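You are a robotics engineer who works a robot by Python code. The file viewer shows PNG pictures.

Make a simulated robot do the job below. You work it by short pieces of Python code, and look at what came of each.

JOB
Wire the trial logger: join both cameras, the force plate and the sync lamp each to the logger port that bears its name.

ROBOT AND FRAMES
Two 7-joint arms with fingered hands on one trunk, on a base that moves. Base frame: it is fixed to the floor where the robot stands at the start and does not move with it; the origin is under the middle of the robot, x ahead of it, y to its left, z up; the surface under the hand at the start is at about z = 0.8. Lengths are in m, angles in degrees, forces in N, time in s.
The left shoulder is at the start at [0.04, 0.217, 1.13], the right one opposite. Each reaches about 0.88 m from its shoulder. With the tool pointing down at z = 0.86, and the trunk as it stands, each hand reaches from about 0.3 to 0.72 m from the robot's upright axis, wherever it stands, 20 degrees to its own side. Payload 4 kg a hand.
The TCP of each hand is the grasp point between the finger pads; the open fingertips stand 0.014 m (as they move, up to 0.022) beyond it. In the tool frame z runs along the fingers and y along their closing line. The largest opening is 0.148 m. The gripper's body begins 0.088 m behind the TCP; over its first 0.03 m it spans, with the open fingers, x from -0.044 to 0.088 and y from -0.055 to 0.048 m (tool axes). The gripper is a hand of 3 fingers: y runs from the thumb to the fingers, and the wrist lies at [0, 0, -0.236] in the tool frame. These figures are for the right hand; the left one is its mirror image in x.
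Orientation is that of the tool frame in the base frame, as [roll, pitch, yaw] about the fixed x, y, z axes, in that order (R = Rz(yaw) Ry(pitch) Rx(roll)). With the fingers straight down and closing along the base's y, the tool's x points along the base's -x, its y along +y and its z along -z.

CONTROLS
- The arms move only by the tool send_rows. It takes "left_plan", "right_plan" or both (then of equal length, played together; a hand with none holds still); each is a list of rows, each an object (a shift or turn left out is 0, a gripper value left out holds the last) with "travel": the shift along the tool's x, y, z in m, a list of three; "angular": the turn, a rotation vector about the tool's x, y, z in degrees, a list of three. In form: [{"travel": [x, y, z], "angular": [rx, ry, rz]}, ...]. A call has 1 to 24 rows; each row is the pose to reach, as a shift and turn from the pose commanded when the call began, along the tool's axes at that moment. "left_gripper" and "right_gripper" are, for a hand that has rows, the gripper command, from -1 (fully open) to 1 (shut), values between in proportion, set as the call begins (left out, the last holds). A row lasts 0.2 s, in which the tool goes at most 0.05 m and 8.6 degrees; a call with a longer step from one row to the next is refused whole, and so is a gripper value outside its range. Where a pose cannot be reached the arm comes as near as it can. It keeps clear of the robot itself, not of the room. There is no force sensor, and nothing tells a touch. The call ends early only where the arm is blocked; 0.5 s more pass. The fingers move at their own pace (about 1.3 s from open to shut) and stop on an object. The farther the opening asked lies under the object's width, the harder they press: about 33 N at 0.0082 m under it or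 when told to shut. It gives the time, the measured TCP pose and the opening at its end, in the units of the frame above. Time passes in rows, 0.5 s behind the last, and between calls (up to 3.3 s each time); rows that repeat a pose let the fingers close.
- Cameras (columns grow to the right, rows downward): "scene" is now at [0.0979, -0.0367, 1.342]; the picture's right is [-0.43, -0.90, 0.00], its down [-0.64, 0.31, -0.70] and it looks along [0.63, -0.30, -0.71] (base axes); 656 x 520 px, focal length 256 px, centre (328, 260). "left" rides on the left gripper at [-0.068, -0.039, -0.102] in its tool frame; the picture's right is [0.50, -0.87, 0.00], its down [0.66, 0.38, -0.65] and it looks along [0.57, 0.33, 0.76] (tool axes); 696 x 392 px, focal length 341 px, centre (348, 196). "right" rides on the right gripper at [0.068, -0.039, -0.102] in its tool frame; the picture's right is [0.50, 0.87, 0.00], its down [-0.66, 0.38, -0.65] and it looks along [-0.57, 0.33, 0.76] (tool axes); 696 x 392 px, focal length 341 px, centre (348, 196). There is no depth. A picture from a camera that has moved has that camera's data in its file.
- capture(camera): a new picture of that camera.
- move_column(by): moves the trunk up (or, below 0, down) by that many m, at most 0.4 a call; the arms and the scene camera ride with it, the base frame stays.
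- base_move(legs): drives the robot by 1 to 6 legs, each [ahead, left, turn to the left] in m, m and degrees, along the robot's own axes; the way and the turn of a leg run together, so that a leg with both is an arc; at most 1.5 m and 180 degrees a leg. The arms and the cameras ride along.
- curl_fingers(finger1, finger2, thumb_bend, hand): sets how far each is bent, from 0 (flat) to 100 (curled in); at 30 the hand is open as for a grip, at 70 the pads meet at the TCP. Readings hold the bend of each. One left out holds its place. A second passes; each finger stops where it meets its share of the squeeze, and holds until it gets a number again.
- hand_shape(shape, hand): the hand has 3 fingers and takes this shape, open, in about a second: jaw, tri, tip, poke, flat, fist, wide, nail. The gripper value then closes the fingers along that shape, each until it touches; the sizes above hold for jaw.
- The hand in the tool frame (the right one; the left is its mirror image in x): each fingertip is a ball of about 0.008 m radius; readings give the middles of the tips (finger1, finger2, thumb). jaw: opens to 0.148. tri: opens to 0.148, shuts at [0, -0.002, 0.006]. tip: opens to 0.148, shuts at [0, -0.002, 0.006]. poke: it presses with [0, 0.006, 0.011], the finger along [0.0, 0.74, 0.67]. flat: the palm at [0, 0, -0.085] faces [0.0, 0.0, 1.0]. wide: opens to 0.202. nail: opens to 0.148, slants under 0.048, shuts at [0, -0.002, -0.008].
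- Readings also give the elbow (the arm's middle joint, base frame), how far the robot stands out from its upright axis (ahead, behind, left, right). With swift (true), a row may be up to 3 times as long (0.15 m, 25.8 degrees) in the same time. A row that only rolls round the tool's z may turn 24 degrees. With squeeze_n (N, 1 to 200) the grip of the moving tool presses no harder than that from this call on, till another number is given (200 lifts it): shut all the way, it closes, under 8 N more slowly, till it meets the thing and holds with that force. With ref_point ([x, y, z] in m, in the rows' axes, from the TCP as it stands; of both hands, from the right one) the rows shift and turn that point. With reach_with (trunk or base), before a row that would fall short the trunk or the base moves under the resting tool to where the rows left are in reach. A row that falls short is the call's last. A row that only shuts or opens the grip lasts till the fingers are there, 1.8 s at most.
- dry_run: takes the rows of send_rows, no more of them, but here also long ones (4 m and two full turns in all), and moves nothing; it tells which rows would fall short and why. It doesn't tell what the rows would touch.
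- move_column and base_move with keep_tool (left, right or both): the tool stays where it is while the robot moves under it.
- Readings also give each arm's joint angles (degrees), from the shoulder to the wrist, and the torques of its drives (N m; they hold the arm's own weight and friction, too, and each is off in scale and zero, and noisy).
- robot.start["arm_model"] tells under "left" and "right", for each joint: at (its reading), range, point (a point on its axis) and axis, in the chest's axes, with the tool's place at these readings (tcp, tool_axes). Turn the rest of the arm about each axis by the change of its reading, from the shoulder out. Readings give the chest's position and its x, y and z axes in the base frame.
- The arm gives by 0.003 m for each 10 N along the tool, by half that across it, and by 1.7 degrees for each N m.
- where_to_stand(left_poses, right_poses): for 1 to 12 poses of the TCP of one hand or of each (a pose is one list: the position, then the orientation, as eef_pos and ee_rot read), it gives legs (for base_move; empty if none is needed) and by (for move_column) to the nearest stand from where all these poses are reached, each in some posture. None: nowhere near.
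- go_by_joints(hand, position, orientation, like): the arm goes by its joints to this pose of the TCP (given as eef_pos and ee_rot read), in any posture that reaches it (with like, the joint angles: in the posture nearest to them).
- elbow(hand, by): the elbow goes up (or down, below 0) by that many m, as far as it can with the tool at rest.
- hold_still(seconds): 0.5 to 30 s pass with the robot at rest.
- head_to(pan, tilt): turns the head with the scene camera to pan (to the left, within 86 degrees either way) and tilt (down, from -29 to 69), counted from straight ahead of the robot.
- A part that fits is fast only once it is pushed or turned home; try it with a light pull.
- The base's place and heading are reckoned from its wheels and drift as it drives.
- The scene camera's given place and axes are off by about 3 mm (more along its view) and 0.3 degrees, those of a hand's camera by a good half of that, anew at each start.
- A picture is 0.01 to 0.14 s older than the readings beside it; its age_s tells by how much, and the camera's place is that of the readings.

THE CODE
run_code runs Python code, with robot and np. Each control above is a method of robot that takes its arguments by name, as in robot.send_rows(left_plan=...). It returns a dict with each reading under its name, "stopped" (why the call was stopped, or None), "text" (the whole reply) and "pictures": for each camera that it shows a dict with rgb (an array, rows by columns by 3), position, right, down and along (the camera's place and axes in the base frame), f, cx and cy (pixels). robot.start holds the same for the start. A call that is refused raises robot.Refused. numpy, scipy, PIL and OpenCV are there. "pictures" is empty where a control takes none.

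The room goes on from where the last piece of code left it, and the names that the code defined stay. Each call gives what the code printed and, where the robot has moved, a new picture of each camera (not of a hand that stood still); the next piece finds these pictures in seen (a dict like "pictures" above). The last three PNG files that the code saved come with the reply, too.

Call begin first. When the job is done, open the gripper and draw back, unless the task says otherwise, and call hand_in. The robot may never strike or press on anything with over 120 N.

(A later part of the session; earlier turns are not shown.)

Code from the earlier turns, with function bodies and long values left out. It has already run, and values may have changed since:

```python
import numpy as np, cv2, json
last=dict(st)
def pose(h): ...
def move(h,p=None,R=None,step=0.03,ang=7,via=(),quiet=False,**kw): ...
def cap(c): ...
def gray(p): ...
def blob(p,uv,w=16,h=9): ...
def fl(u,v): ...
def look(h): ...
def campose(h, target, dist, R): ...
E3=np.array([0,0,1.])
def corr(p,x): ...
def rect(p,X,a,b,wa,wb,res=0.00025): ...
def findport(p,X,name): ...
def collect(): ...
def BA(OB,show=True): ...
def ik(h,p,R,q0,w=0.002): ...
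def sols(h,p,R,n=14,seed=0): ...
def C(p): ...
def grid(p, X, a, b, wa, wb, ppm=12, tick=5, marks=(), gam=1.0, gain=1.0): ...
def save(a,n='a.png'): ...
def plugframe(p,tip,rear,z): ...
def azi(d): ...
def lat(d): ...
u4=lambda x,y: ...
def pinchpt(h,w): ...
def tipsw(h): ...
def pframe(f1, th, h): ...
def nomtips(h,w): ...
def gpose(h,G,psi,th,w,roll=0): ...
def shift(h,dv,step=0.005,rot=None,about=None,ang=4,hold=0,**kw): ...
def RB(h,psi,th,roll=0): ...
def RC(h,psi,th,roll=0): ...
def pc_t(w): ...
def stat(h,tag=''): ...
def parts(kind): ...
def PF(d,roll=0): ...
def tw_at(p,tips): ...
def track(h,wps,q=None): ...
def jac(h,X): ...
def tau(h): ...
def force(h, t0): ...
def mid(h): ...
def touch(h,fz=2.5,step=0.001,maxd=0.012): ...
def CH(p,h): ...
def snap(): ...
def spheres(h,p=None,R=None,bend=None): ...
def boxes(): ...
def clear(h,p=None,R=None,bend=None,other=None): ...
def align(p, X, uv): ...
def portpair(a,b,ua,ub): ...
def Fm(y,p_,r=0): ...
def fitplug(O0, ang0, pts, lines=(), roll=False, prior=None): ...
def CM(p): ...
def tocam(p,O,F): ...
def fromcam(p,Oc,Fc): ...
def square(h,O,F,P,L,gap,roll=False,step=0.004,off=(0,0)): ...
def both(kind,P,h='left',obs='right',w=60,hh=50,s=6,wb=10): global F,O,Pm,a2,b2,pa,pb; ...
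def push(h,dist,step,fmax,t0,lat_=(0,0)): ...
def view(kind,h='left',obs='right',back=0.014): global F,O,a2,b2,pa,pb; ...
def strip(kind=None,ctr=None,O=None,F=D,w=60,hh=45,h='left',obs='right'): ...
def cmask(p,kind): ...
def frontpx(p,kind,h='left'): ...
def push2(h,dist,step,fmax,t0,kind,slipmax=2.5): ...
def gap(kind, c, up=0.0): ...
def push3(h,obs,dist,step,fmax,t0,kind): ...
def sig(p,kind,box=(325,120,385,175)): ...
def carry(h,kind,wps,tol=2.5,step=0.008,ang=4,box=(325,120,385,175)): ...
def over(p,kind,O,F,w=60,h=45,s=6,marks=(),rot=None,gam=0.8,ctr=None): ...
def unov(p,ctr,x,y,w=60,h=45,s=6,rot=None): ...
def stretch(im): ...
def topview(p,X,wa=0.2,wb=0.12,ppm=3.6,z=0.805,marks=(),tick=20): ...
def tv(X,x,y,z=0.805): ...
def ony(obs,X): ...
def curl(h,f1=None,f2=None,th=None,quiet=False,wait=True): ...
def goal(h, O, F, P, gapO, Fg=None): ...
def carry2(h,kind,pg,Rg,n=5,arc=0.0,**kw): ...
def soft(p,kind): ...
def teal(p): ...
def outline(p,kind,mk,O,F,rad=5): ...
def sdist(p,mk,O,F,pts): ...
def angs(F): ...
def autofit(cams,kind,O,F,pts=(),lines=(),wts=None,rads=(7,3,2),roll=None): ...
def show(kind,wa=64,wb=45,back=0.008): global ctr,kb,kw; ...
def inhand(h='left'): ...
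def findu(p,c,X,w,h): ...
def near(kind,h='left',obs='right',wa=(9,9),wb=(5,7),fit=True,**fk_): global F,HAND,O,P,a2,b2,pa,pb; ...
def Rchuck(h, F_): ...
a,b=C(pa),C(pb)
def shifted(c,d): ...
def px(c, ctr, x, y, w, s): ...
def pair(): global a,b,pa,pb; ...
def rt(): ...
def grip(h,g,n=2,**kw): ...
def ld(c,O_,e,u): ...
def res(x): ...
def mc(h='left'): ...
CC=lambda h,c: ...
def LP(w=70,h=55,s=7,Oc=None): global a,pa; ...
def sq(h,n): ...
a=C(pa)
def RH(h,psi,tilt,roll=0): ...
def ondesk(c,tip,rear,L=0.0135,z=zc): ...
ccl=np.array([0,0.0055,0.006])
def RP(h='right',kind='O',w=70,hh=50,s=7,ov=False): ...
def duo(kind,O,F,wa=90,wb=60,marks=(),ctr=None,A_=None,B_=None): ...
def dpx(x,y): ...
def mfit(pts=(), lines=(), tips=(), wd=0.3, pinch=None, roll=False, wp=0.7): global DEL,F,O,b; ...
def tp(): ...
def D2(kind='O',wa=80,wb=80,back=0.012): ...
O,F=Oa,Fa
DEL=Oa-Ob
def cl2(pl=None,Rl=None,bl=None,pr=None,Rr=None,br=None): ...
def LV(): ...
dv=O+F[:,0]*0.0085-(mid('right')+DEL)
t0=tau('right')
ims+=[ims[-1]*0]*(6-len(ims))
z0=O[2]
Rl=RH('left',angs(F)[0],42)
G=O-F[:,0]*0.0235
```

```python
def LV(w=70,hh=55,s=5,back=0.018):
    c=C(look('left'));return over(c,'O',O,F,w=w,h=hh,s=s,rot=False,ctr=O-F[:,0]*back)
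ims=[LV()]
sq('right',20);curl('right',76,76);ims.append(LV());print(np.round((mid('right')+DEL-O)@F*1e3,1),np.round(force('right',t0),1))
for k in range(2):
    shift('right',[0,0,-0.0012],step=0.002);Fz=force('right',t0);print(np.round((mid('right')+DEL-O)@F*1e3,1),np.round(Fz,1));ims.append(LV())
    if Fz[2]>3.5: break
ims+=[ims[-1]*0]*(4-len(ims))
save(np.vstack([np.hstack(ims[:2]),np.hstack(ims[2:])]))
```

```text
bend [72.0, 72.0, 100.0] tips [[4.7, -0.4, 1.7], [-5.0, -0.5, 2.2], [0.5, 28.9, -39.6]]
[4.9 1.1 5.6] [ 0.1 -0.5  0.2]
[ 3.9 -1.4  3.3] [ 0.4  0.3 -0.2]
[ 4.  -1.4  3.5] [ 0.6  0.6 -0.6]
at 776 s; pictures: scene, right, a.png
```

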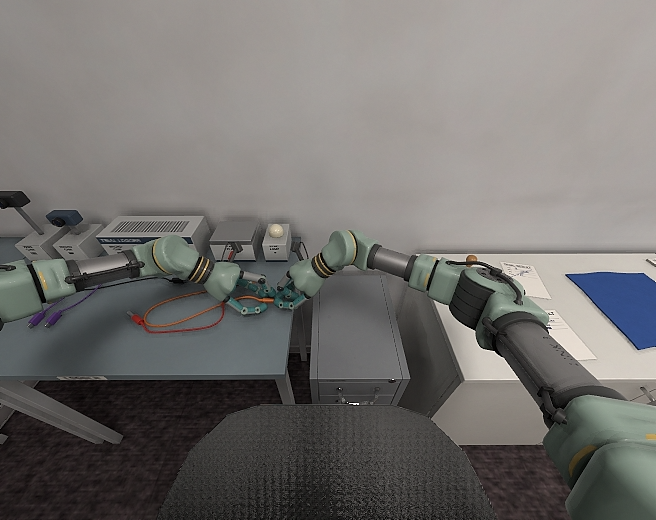

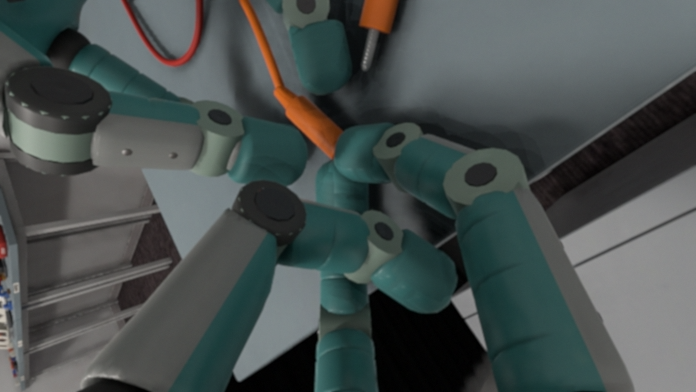

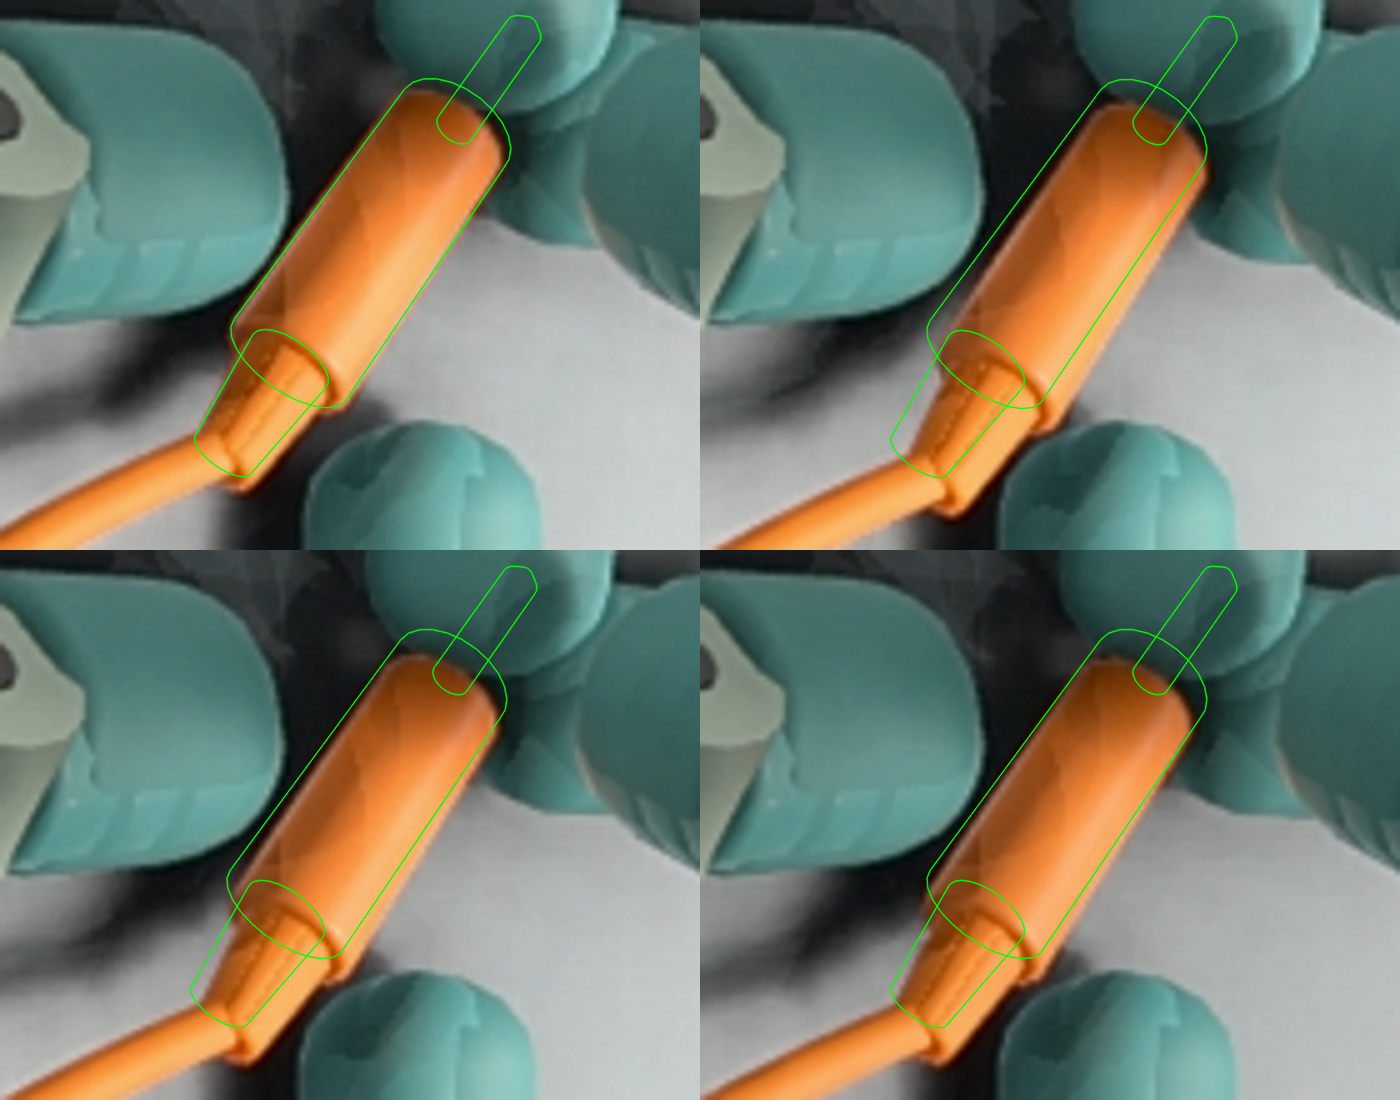

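```python
pair();D2(back=0.018,wa=80,wb=80)
```

```text
at 777 s; pictures: scene, a.png
```

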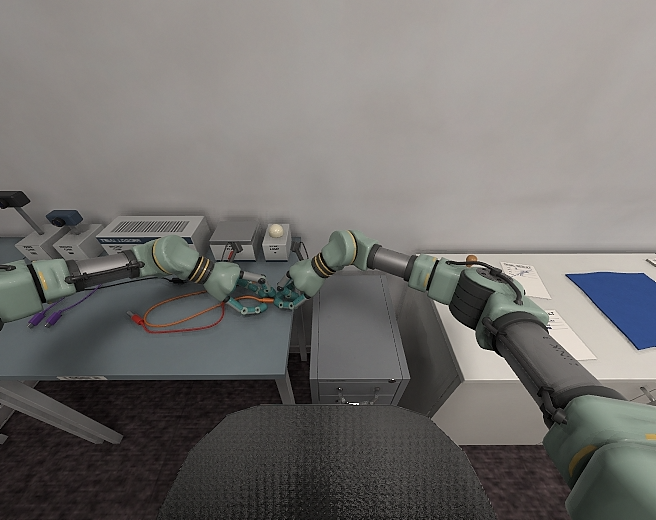

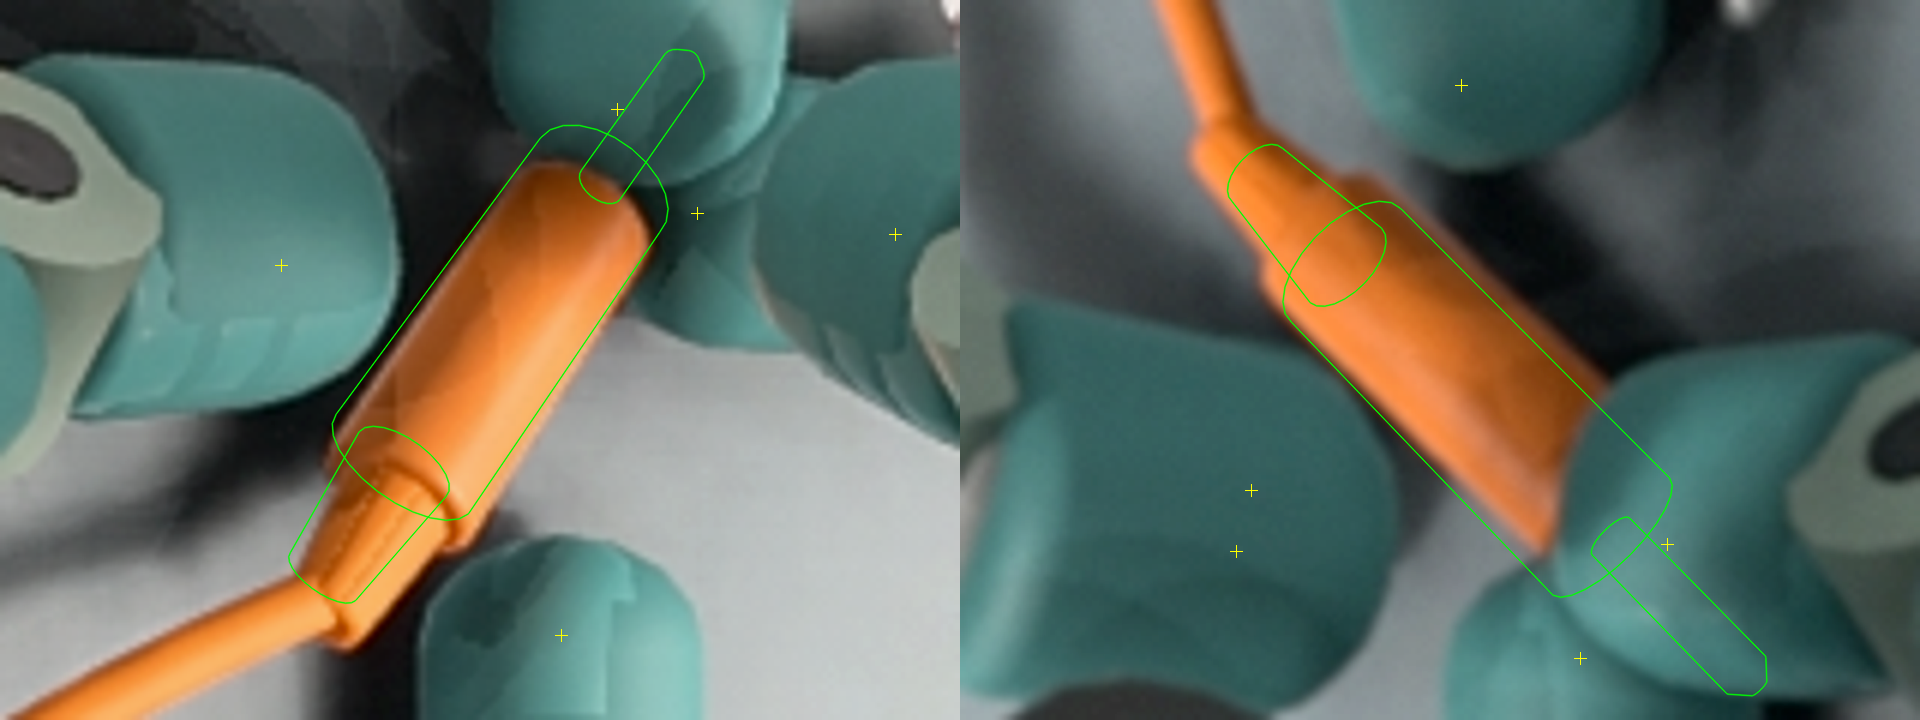

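```python
mfit(pts=[(325,615,-38),(388,500,-28),(592,212,0,0.7),(1218,142,-38),(1315,228,-28)],lines=[(1580,470,(0,0))],tips=[(1495,72,0.4),(640,100,0.3)],wd=0.3)
print(O[2]-z0,(O-F[:,0]*0.024)[2]-z0)
curl('left',65.5,65.5,63)
m=CC('left',C(look('left')));dv=O-F[:,0]*0.0225-m;dv[2]=0;print(np.round(dv*1e3,1));shift('left',dv,step=0.002)
tl0=touch('left',fz=2.0,step=0.001)
pair();tp();D2(back=0.018,wa=80,wb=80)
```

```text
d [-0.4 -0.4  1.9] dO [0.6 3.2 1.3] ypr [-82.8 -10.7  -0. ] res [-0.5  0.5  1.5 -0.1 -1.2 -0.5  0.6 -0.4  0.  -0.2 -0.5 -0.9  0.5  0.   0.5]
right tips [[7.5, 2.2, 2.7], [7.4, -7.9, 4.1], [56.2, -3.6, 19.4]] 
left tips [[-22.5, 15.8, -1.6], [-23.1, -20.0, -2.0], [-4.9, -1.9, 27.2]]
0.00038655729176917397 0.004822806450272221
bend [65.0, 65.0, 63.0] tips [[-14.6, 9.3, 6.3], [15.1, 9.2, 6.4], [0.6, -20.5, 6.1]]
[1.9 2.  0. ]
  z [10.8 10.9] F [-0.5  1.5  1.6]
  z [ 9.6 11.1] F [-0.7  2.   1.5]
  z [7.8 9.3] F [-0.6  1.4  1.3]
  z [7.8 9.3] F [-0.2  1.3  0.8]
  z [8.7 8.5] F [0.  1.3 4. ]
right tips [[7.6, 2.1, 2.8], [7.4, -8.0, 4.2], [56.3, -3.8, 19.6]] 
left tips [[-23.6, 16.6, -4.6], [-24.0, -14.4, -4.7], [-8.3, 0.0, 20.2]]
at 783 s; pictures: scene, left, a.png
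```

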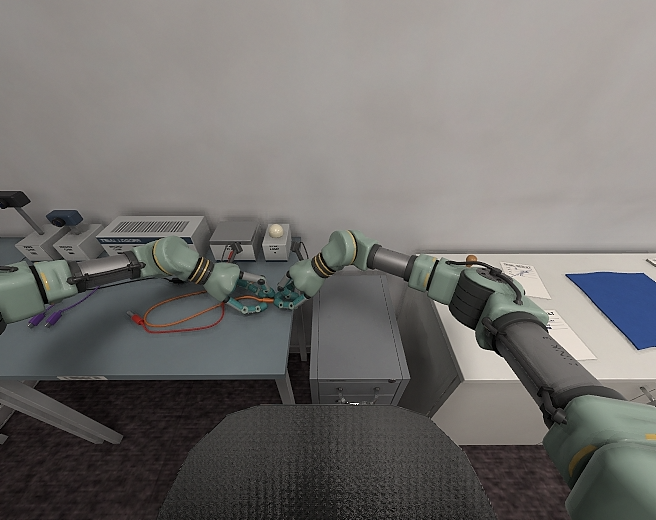

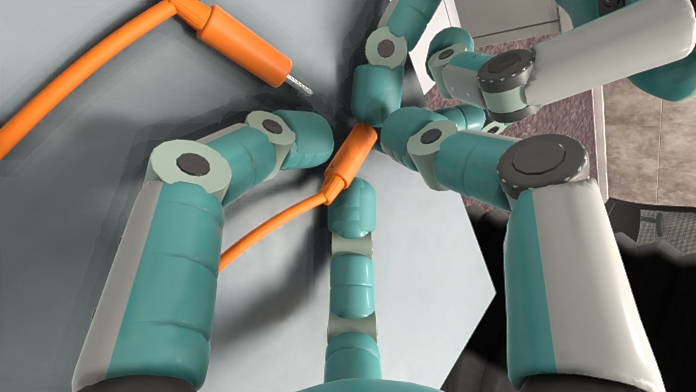

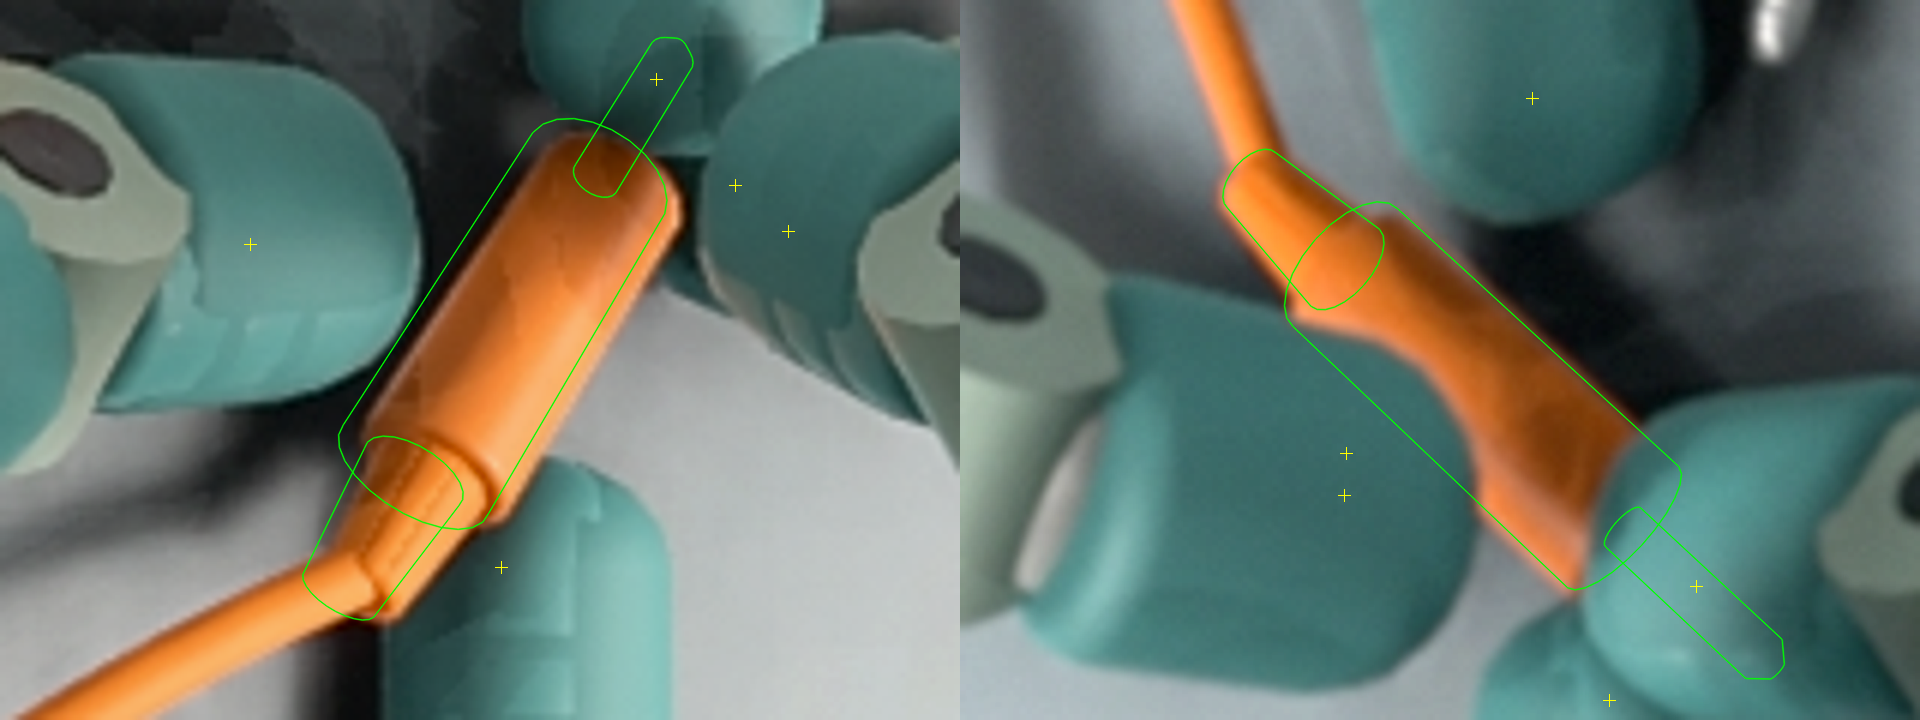

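```python
def BV(w=80,hh=55,s=4,back=0.018):
    pair();return np.vstack([over(c,'O',O,F,w=w,h=hh,s=s,rot=False,ctr=O-F[:,0]*back) for c in (a,b)])
sq('left',14)
ims=[]
for bb in ((67.5,67.5,64),(69,69,65),(69.5,69.5,66)):
    curl('left',*bb);ims.append(BV());print(np.round(force('left',tl0),1));tp()
save(np.hstack(ims))
```

```text
bend [67.0, 67.0, 64.0] tips [[-11.6, 7.4, 5.9], [12.2, 7.8, 5.3], [0.9, -18.8, 6.0]]
[-1.  -0.7  1.5]
right tips [[6.9, 3.2, 1.4], [6.7, -6.9, 2.8], [55.6, -2.7, 18.1]] 
left tips [[-21.2, 12.5, -4.9], [-21.0, -11.5, -3.3], [-7.6, -1.0, 17.6]]
bend [68.0, 66.0, 65.0] tips [[-9.1, 6.9, 6.2], [13.3, 5.5, 6.9], [-0.6, -16.4, 5.9]]
[1.2 0.9 2.8]
right tips [[7.2, 3.4, 3.1], [7.0, -6.7, 4.6], [55.9, -2.4, 19.9]] 
left tips [[-22.5, 9.8, -2.9], [-21.5, -12.6, -2.2], [-10.7, 1.0, 17.1]]
bend [68.0, 68.0, 66.0] tips [[-9.9, 4.7, 6.7], [10.0, 6.1, 7.3], [0.2, -15.2, 6.0]]
[-0.2  0.3  2.1]
right tips [[6.4, 3.1, 2.2], [6.5, -6.9, 3.5], [55.4, -2.7, 18.8]] 
left tips [[-21.8, 9.6, -2.4], [-20.2, -13.6, 1.3], [-14.7, -0.1, 13.3]]
at 793 s; pictures: scene, left, a.png
```

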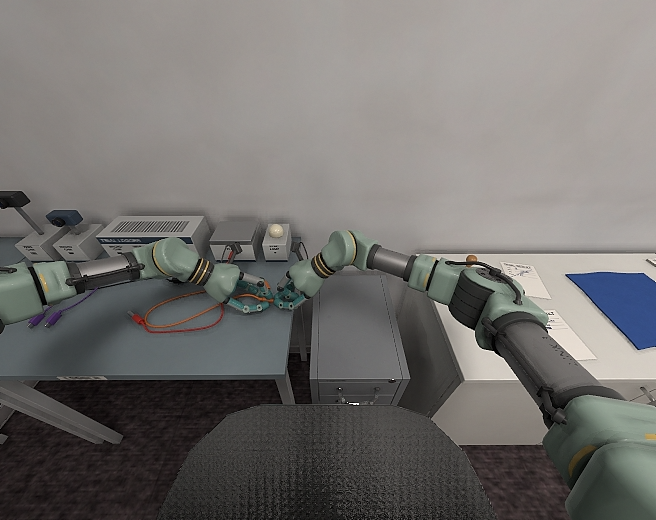

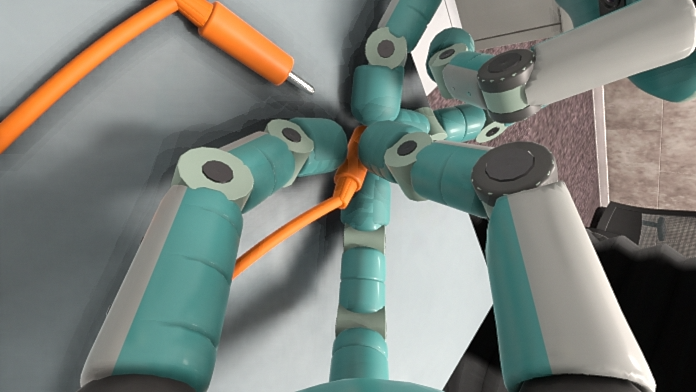

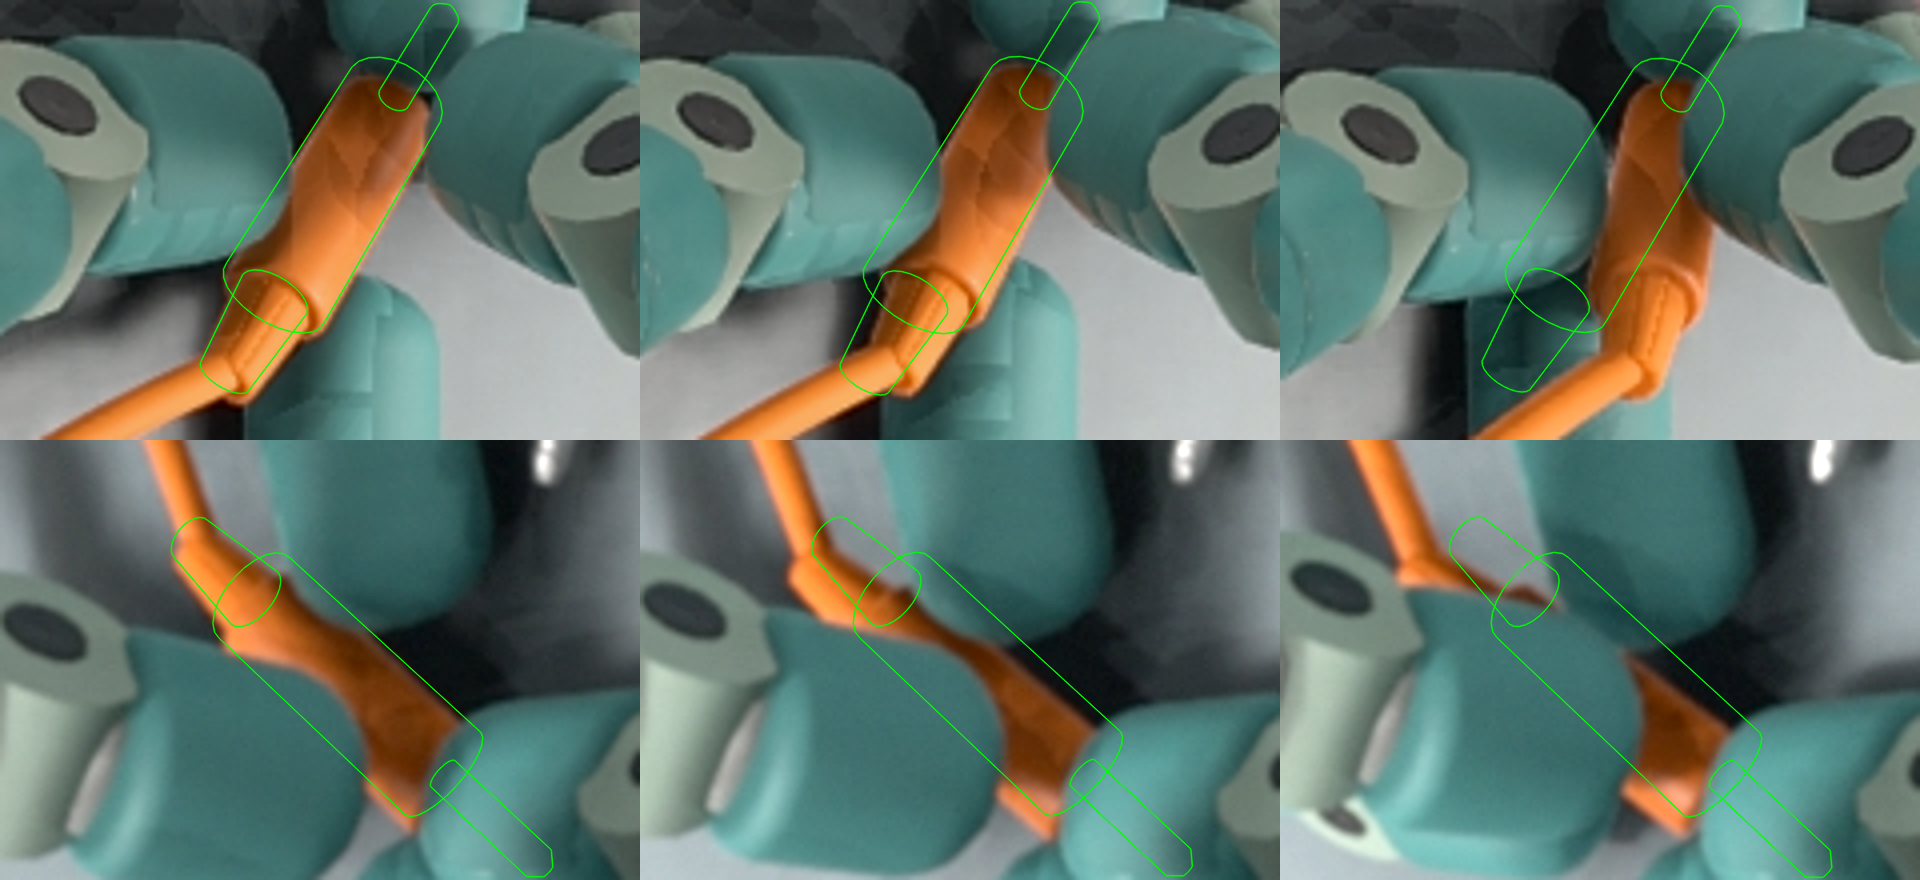

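```python
print(last['left_fingertips'],last['left_bend'])
ims=[]
curl('left',None,None,69);ims.append(BV())
sq('right',6);curl('right',66,66);ims.append(BV());print(last['left_fingertips'])
shift('right',[0,-0.03,0.015],step=0.005);ims.append(BV());print(last['left_fingertips'])
save(np.hstack(ims))
```

```text
[[-0.0092, 0.0061, 0.0063], [0.014, 0.0018, 0.0059], [0.0003, -0.0111, 0.0042]] [68.0, 67.0, 67.0]
bend [67.0, 67.0, 70.0] tips [[-10.4, 7.5, 6.7], [9.8, 8.1, 7.4], [0.4, -10.2, 7.6]]
bend [70.0, 69.0, 100.0] tips [[9.1, 5.2, 3.6], [-8.8, 5.1, 4.5], [0.0, 25.8, -44.4]]
[[-0.0104, 0.0075, 0.0067], [0.0098, 0.0081, 0.0067], [0.0003, -0.0093, 0.007]]
[[-0.0104, 0.0075, 0.0067], [0.0099, 0.0079, 0.0071], [0.0003, -0.0093, 0.007]]
at 803 s; pictures: scene, right, a.png
```

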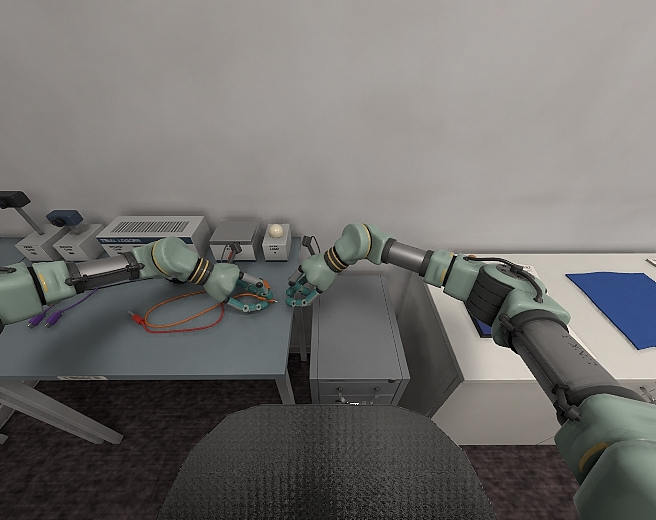

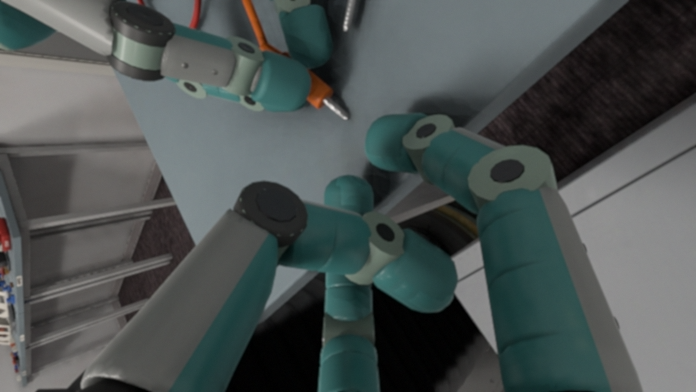

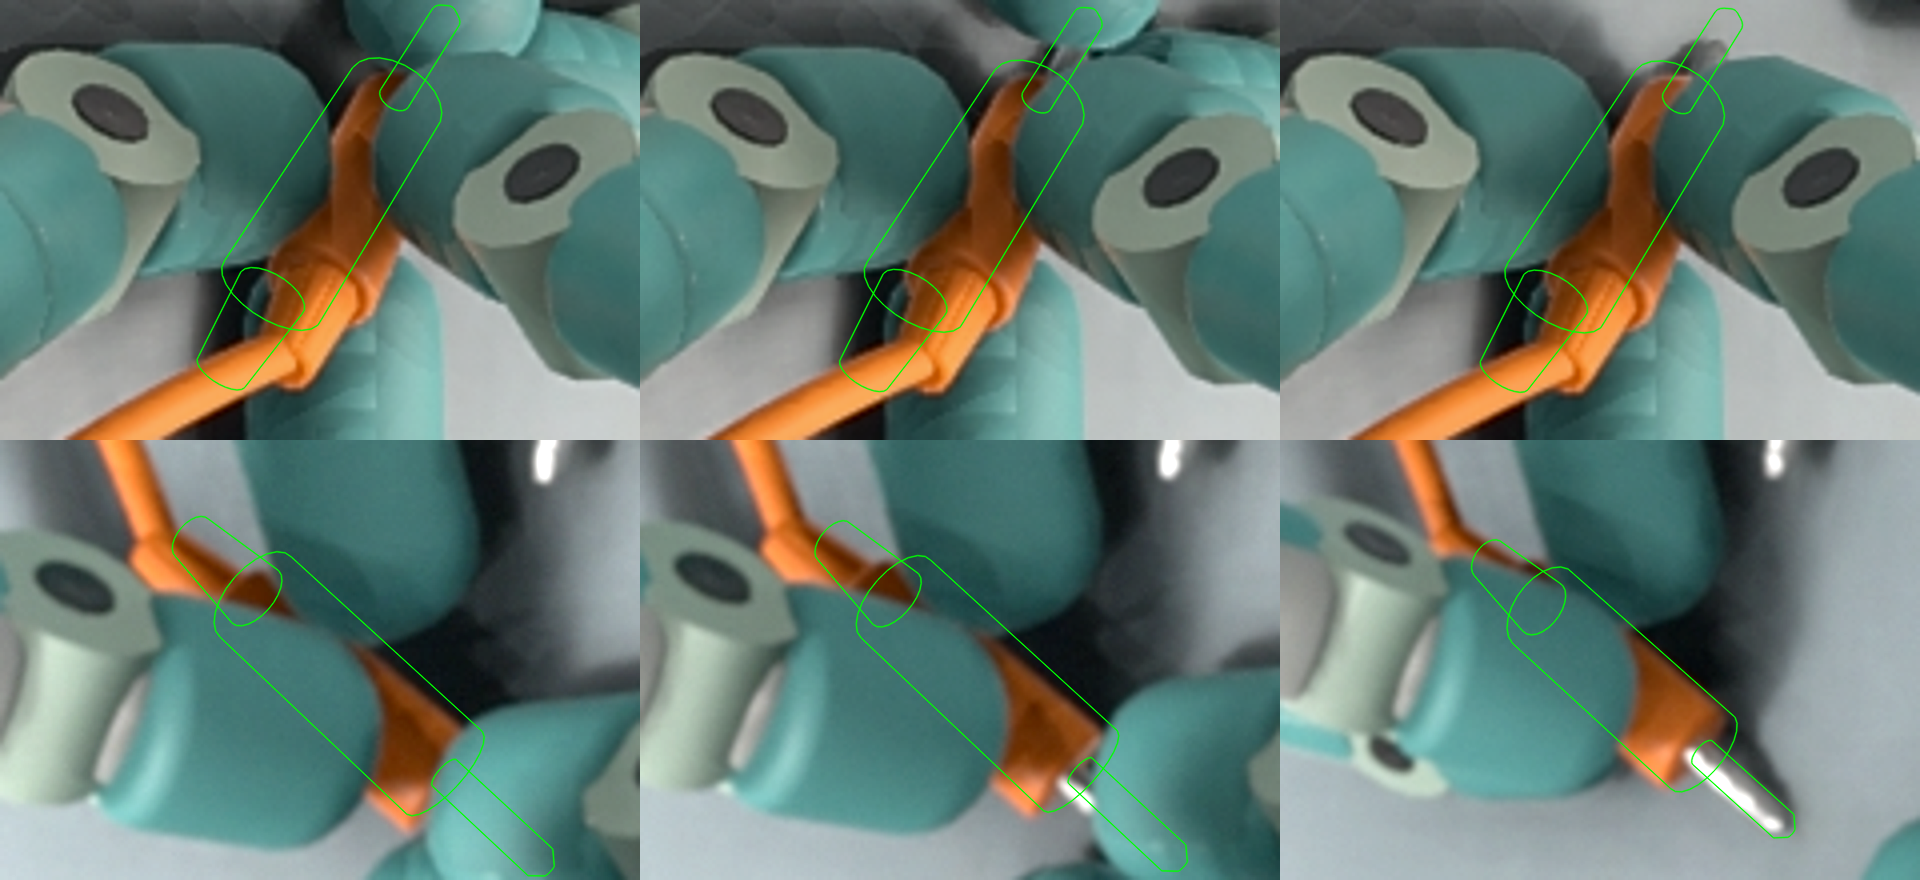

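```python
ims=[BV(back=0.01)]
shift('left',[0,0,0.010],step=0.002);O=O+E3*0.010;ims.append(BV(back=0.01));print(last['left_fingertips'])
shift('left',[0,0,0.022],step=0.004);O=O+E3*0.022;ims.append(BV(back=0.01));print(last['left_fingertips'])
save(np.hstack(ims),'b.png')
F=Fm(-83,-20);O=O-F[:,0]*0.001
D2(back=0.012)
```

```text
[[-0.0106, 0.0046, 0.0061], [0.0007, 0.0082, 0.0038], [-0.0006, -0.0096, 0.0061]]
[[-0.0106, 0.0046, 0.0061], [0.0007, 0.0082, 0.0038], [-0.0006, -0.0096, 0.0061]]
at 809 s; pictures: scene, left, b.png, a.png
```

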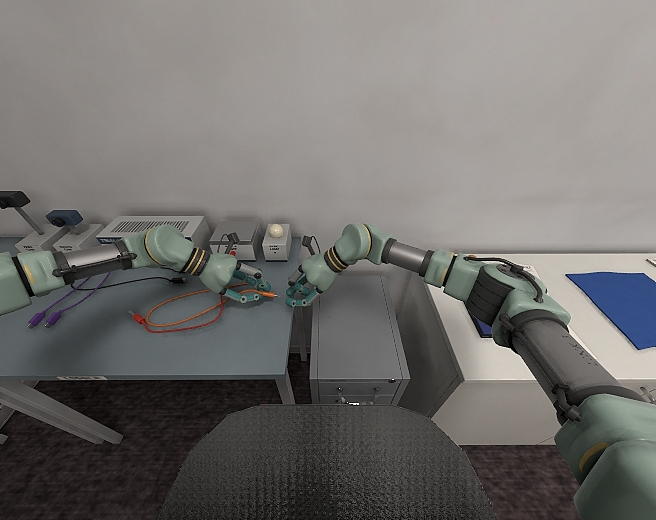

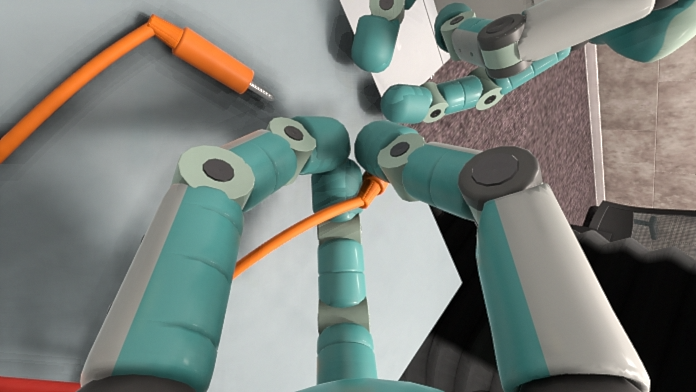

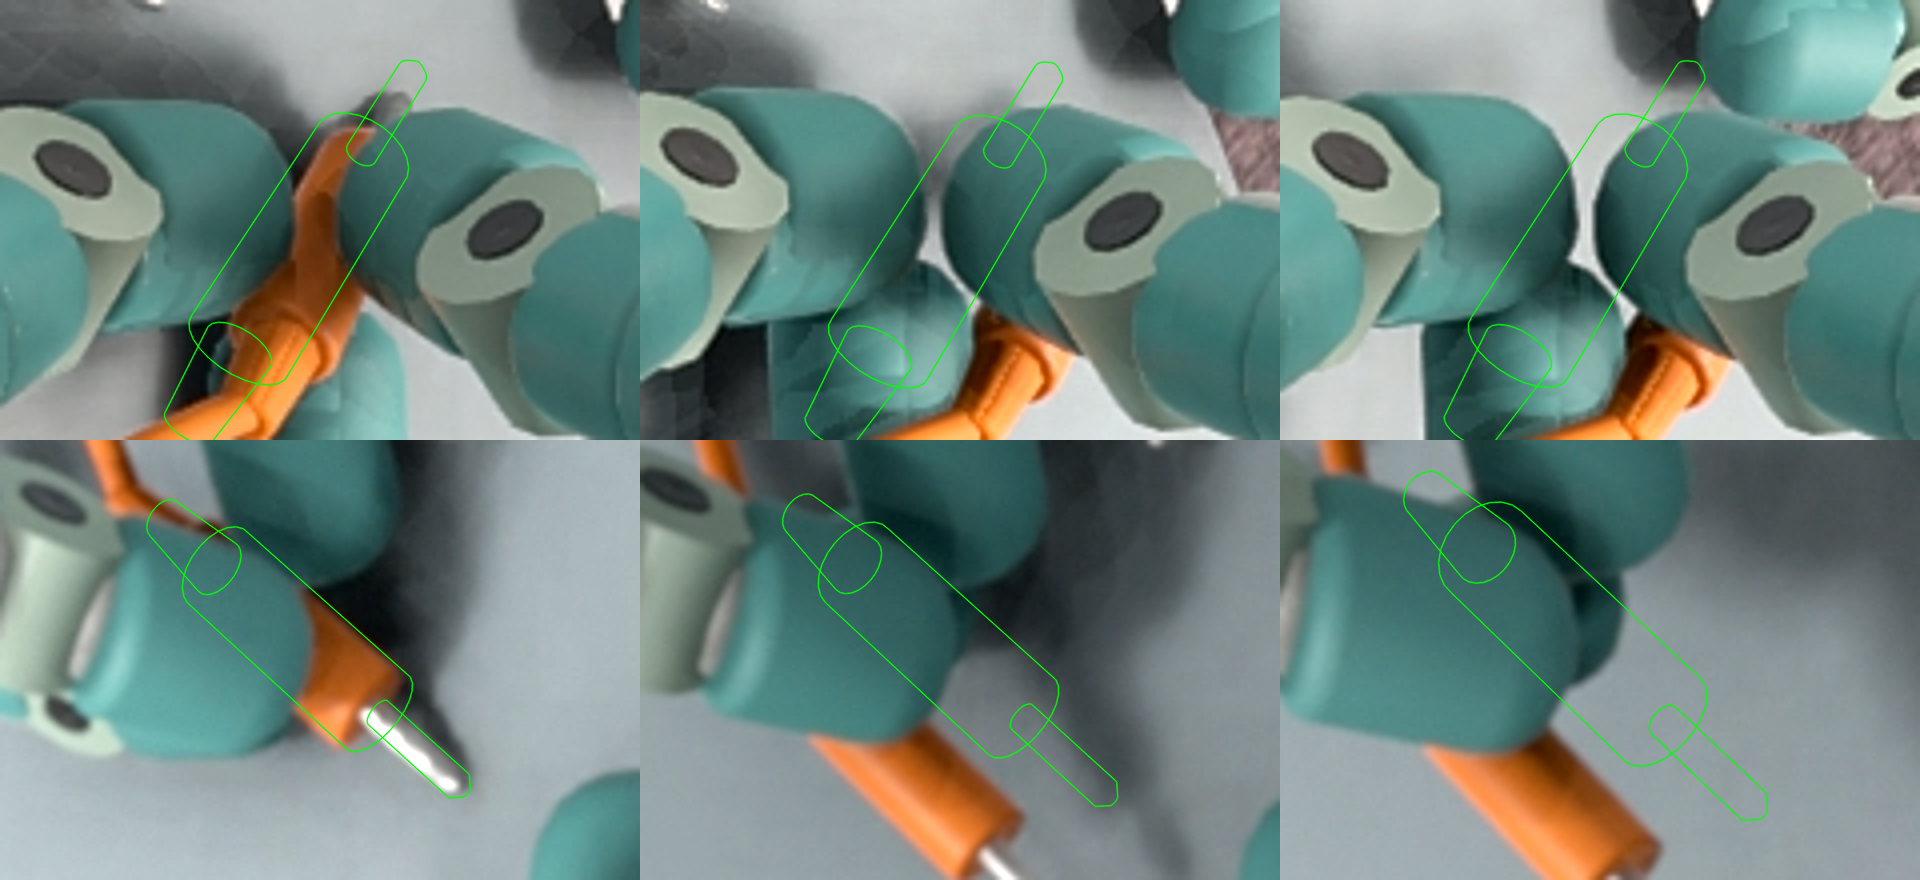

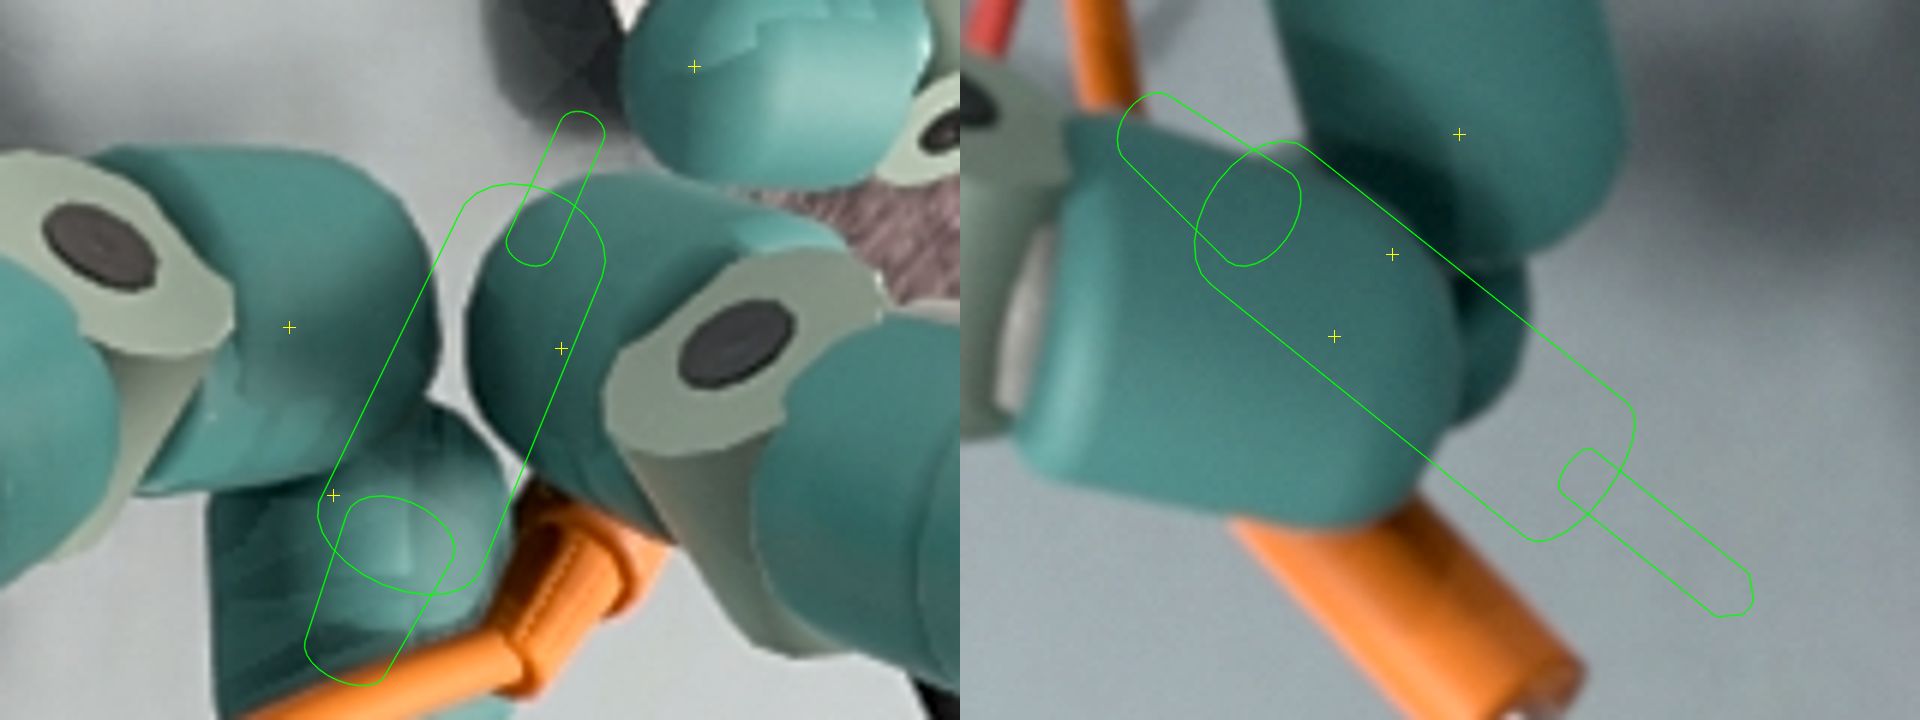

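```python
mfit(pts=[(515,668,-38),(578,555,-28),(1535,700,0)],lines=[(1335,535,(0,0))],tips=[(1470,130,0.4),(720,70,0.3)],wd=0.5)
p_,R_=pose('left');print('plug in tool: O',np.round((O-p_)@R_*1e3,1),'axis',np.round(F[:,0]@R_,2))
print(last['left_bend'])
D2(back=0.012,wa=120,wb=120)
```

```text
d [-0.5 -0.5  1.1] dO [ -8.4 -13.5   8.6] ypr [-58.9  16.3   0. ] res [-0.3  0.3  0.2 -0.3 -0.   0.  -0.1  0.2 -0.3 -0.6 -0.2]
right tips [[24.2, 5.5, -38.9], [12.9, -17.6, -34.6], [63.8, -26.1, -33.8]] 
left tips [[-23.0, 32.0, -0.1], [-31.5, 23.4, 1.1], [-15.8, 18.9, 8.7]]
plug in tool: O [  9.3 -22.7  26.5] axis [-0.4  -0.79  0.46]
[69.0, 72.0, 69.0]
at 809 s; pictures: a.png
```

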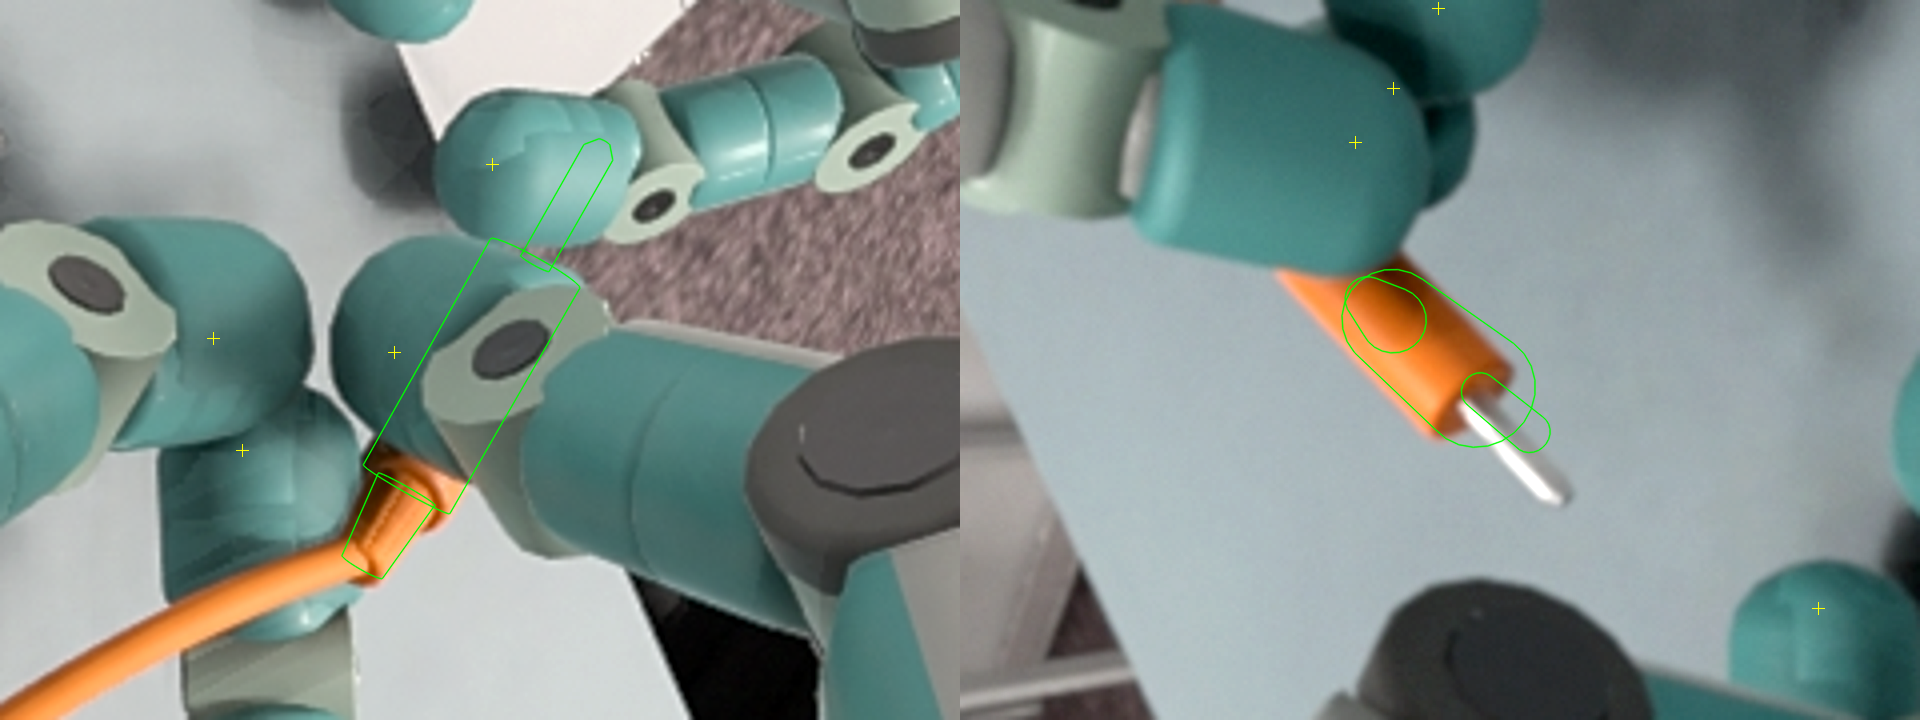

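```python
F=Fm(-88,-10)
mfit(pts=[(365,565,-38),(408,490,-28),(1472,402,0),(1560,495,13.3)],lines=[(1340,265,(0,0))],wd=0.6)
p_,R_=pose('left');print('plug in tool: O',np.round((O-p_)@R_*1e3,1),'axis',np.round(F[:,0]@R_,2))
D2(back=0.012,wa=120,wb=120)
```

```text
d [ 0.4  0.  -0.3] dO [-3.8  2.9 -2.9] ypr [-85.  -11.2   0. ] res [ 0.   0.   0.1  0.  -0.1  0.1  0.  -0.   0.1]
right tips [[35.9, 24.1, -21.4], [35.1, -2.0, -20.6], [78.7, 11.8, 3.5]] 
left tips [[-29.7, 22.8, -9.7], [-33.2, 11.4, -11.6], [-22.2, 13.0, 2.6]]
plug in tool: O [ 13.  -18.5  26.2] axis [ 0.03 -0.51  0.86]
at 809 s; pictures: a.png
```

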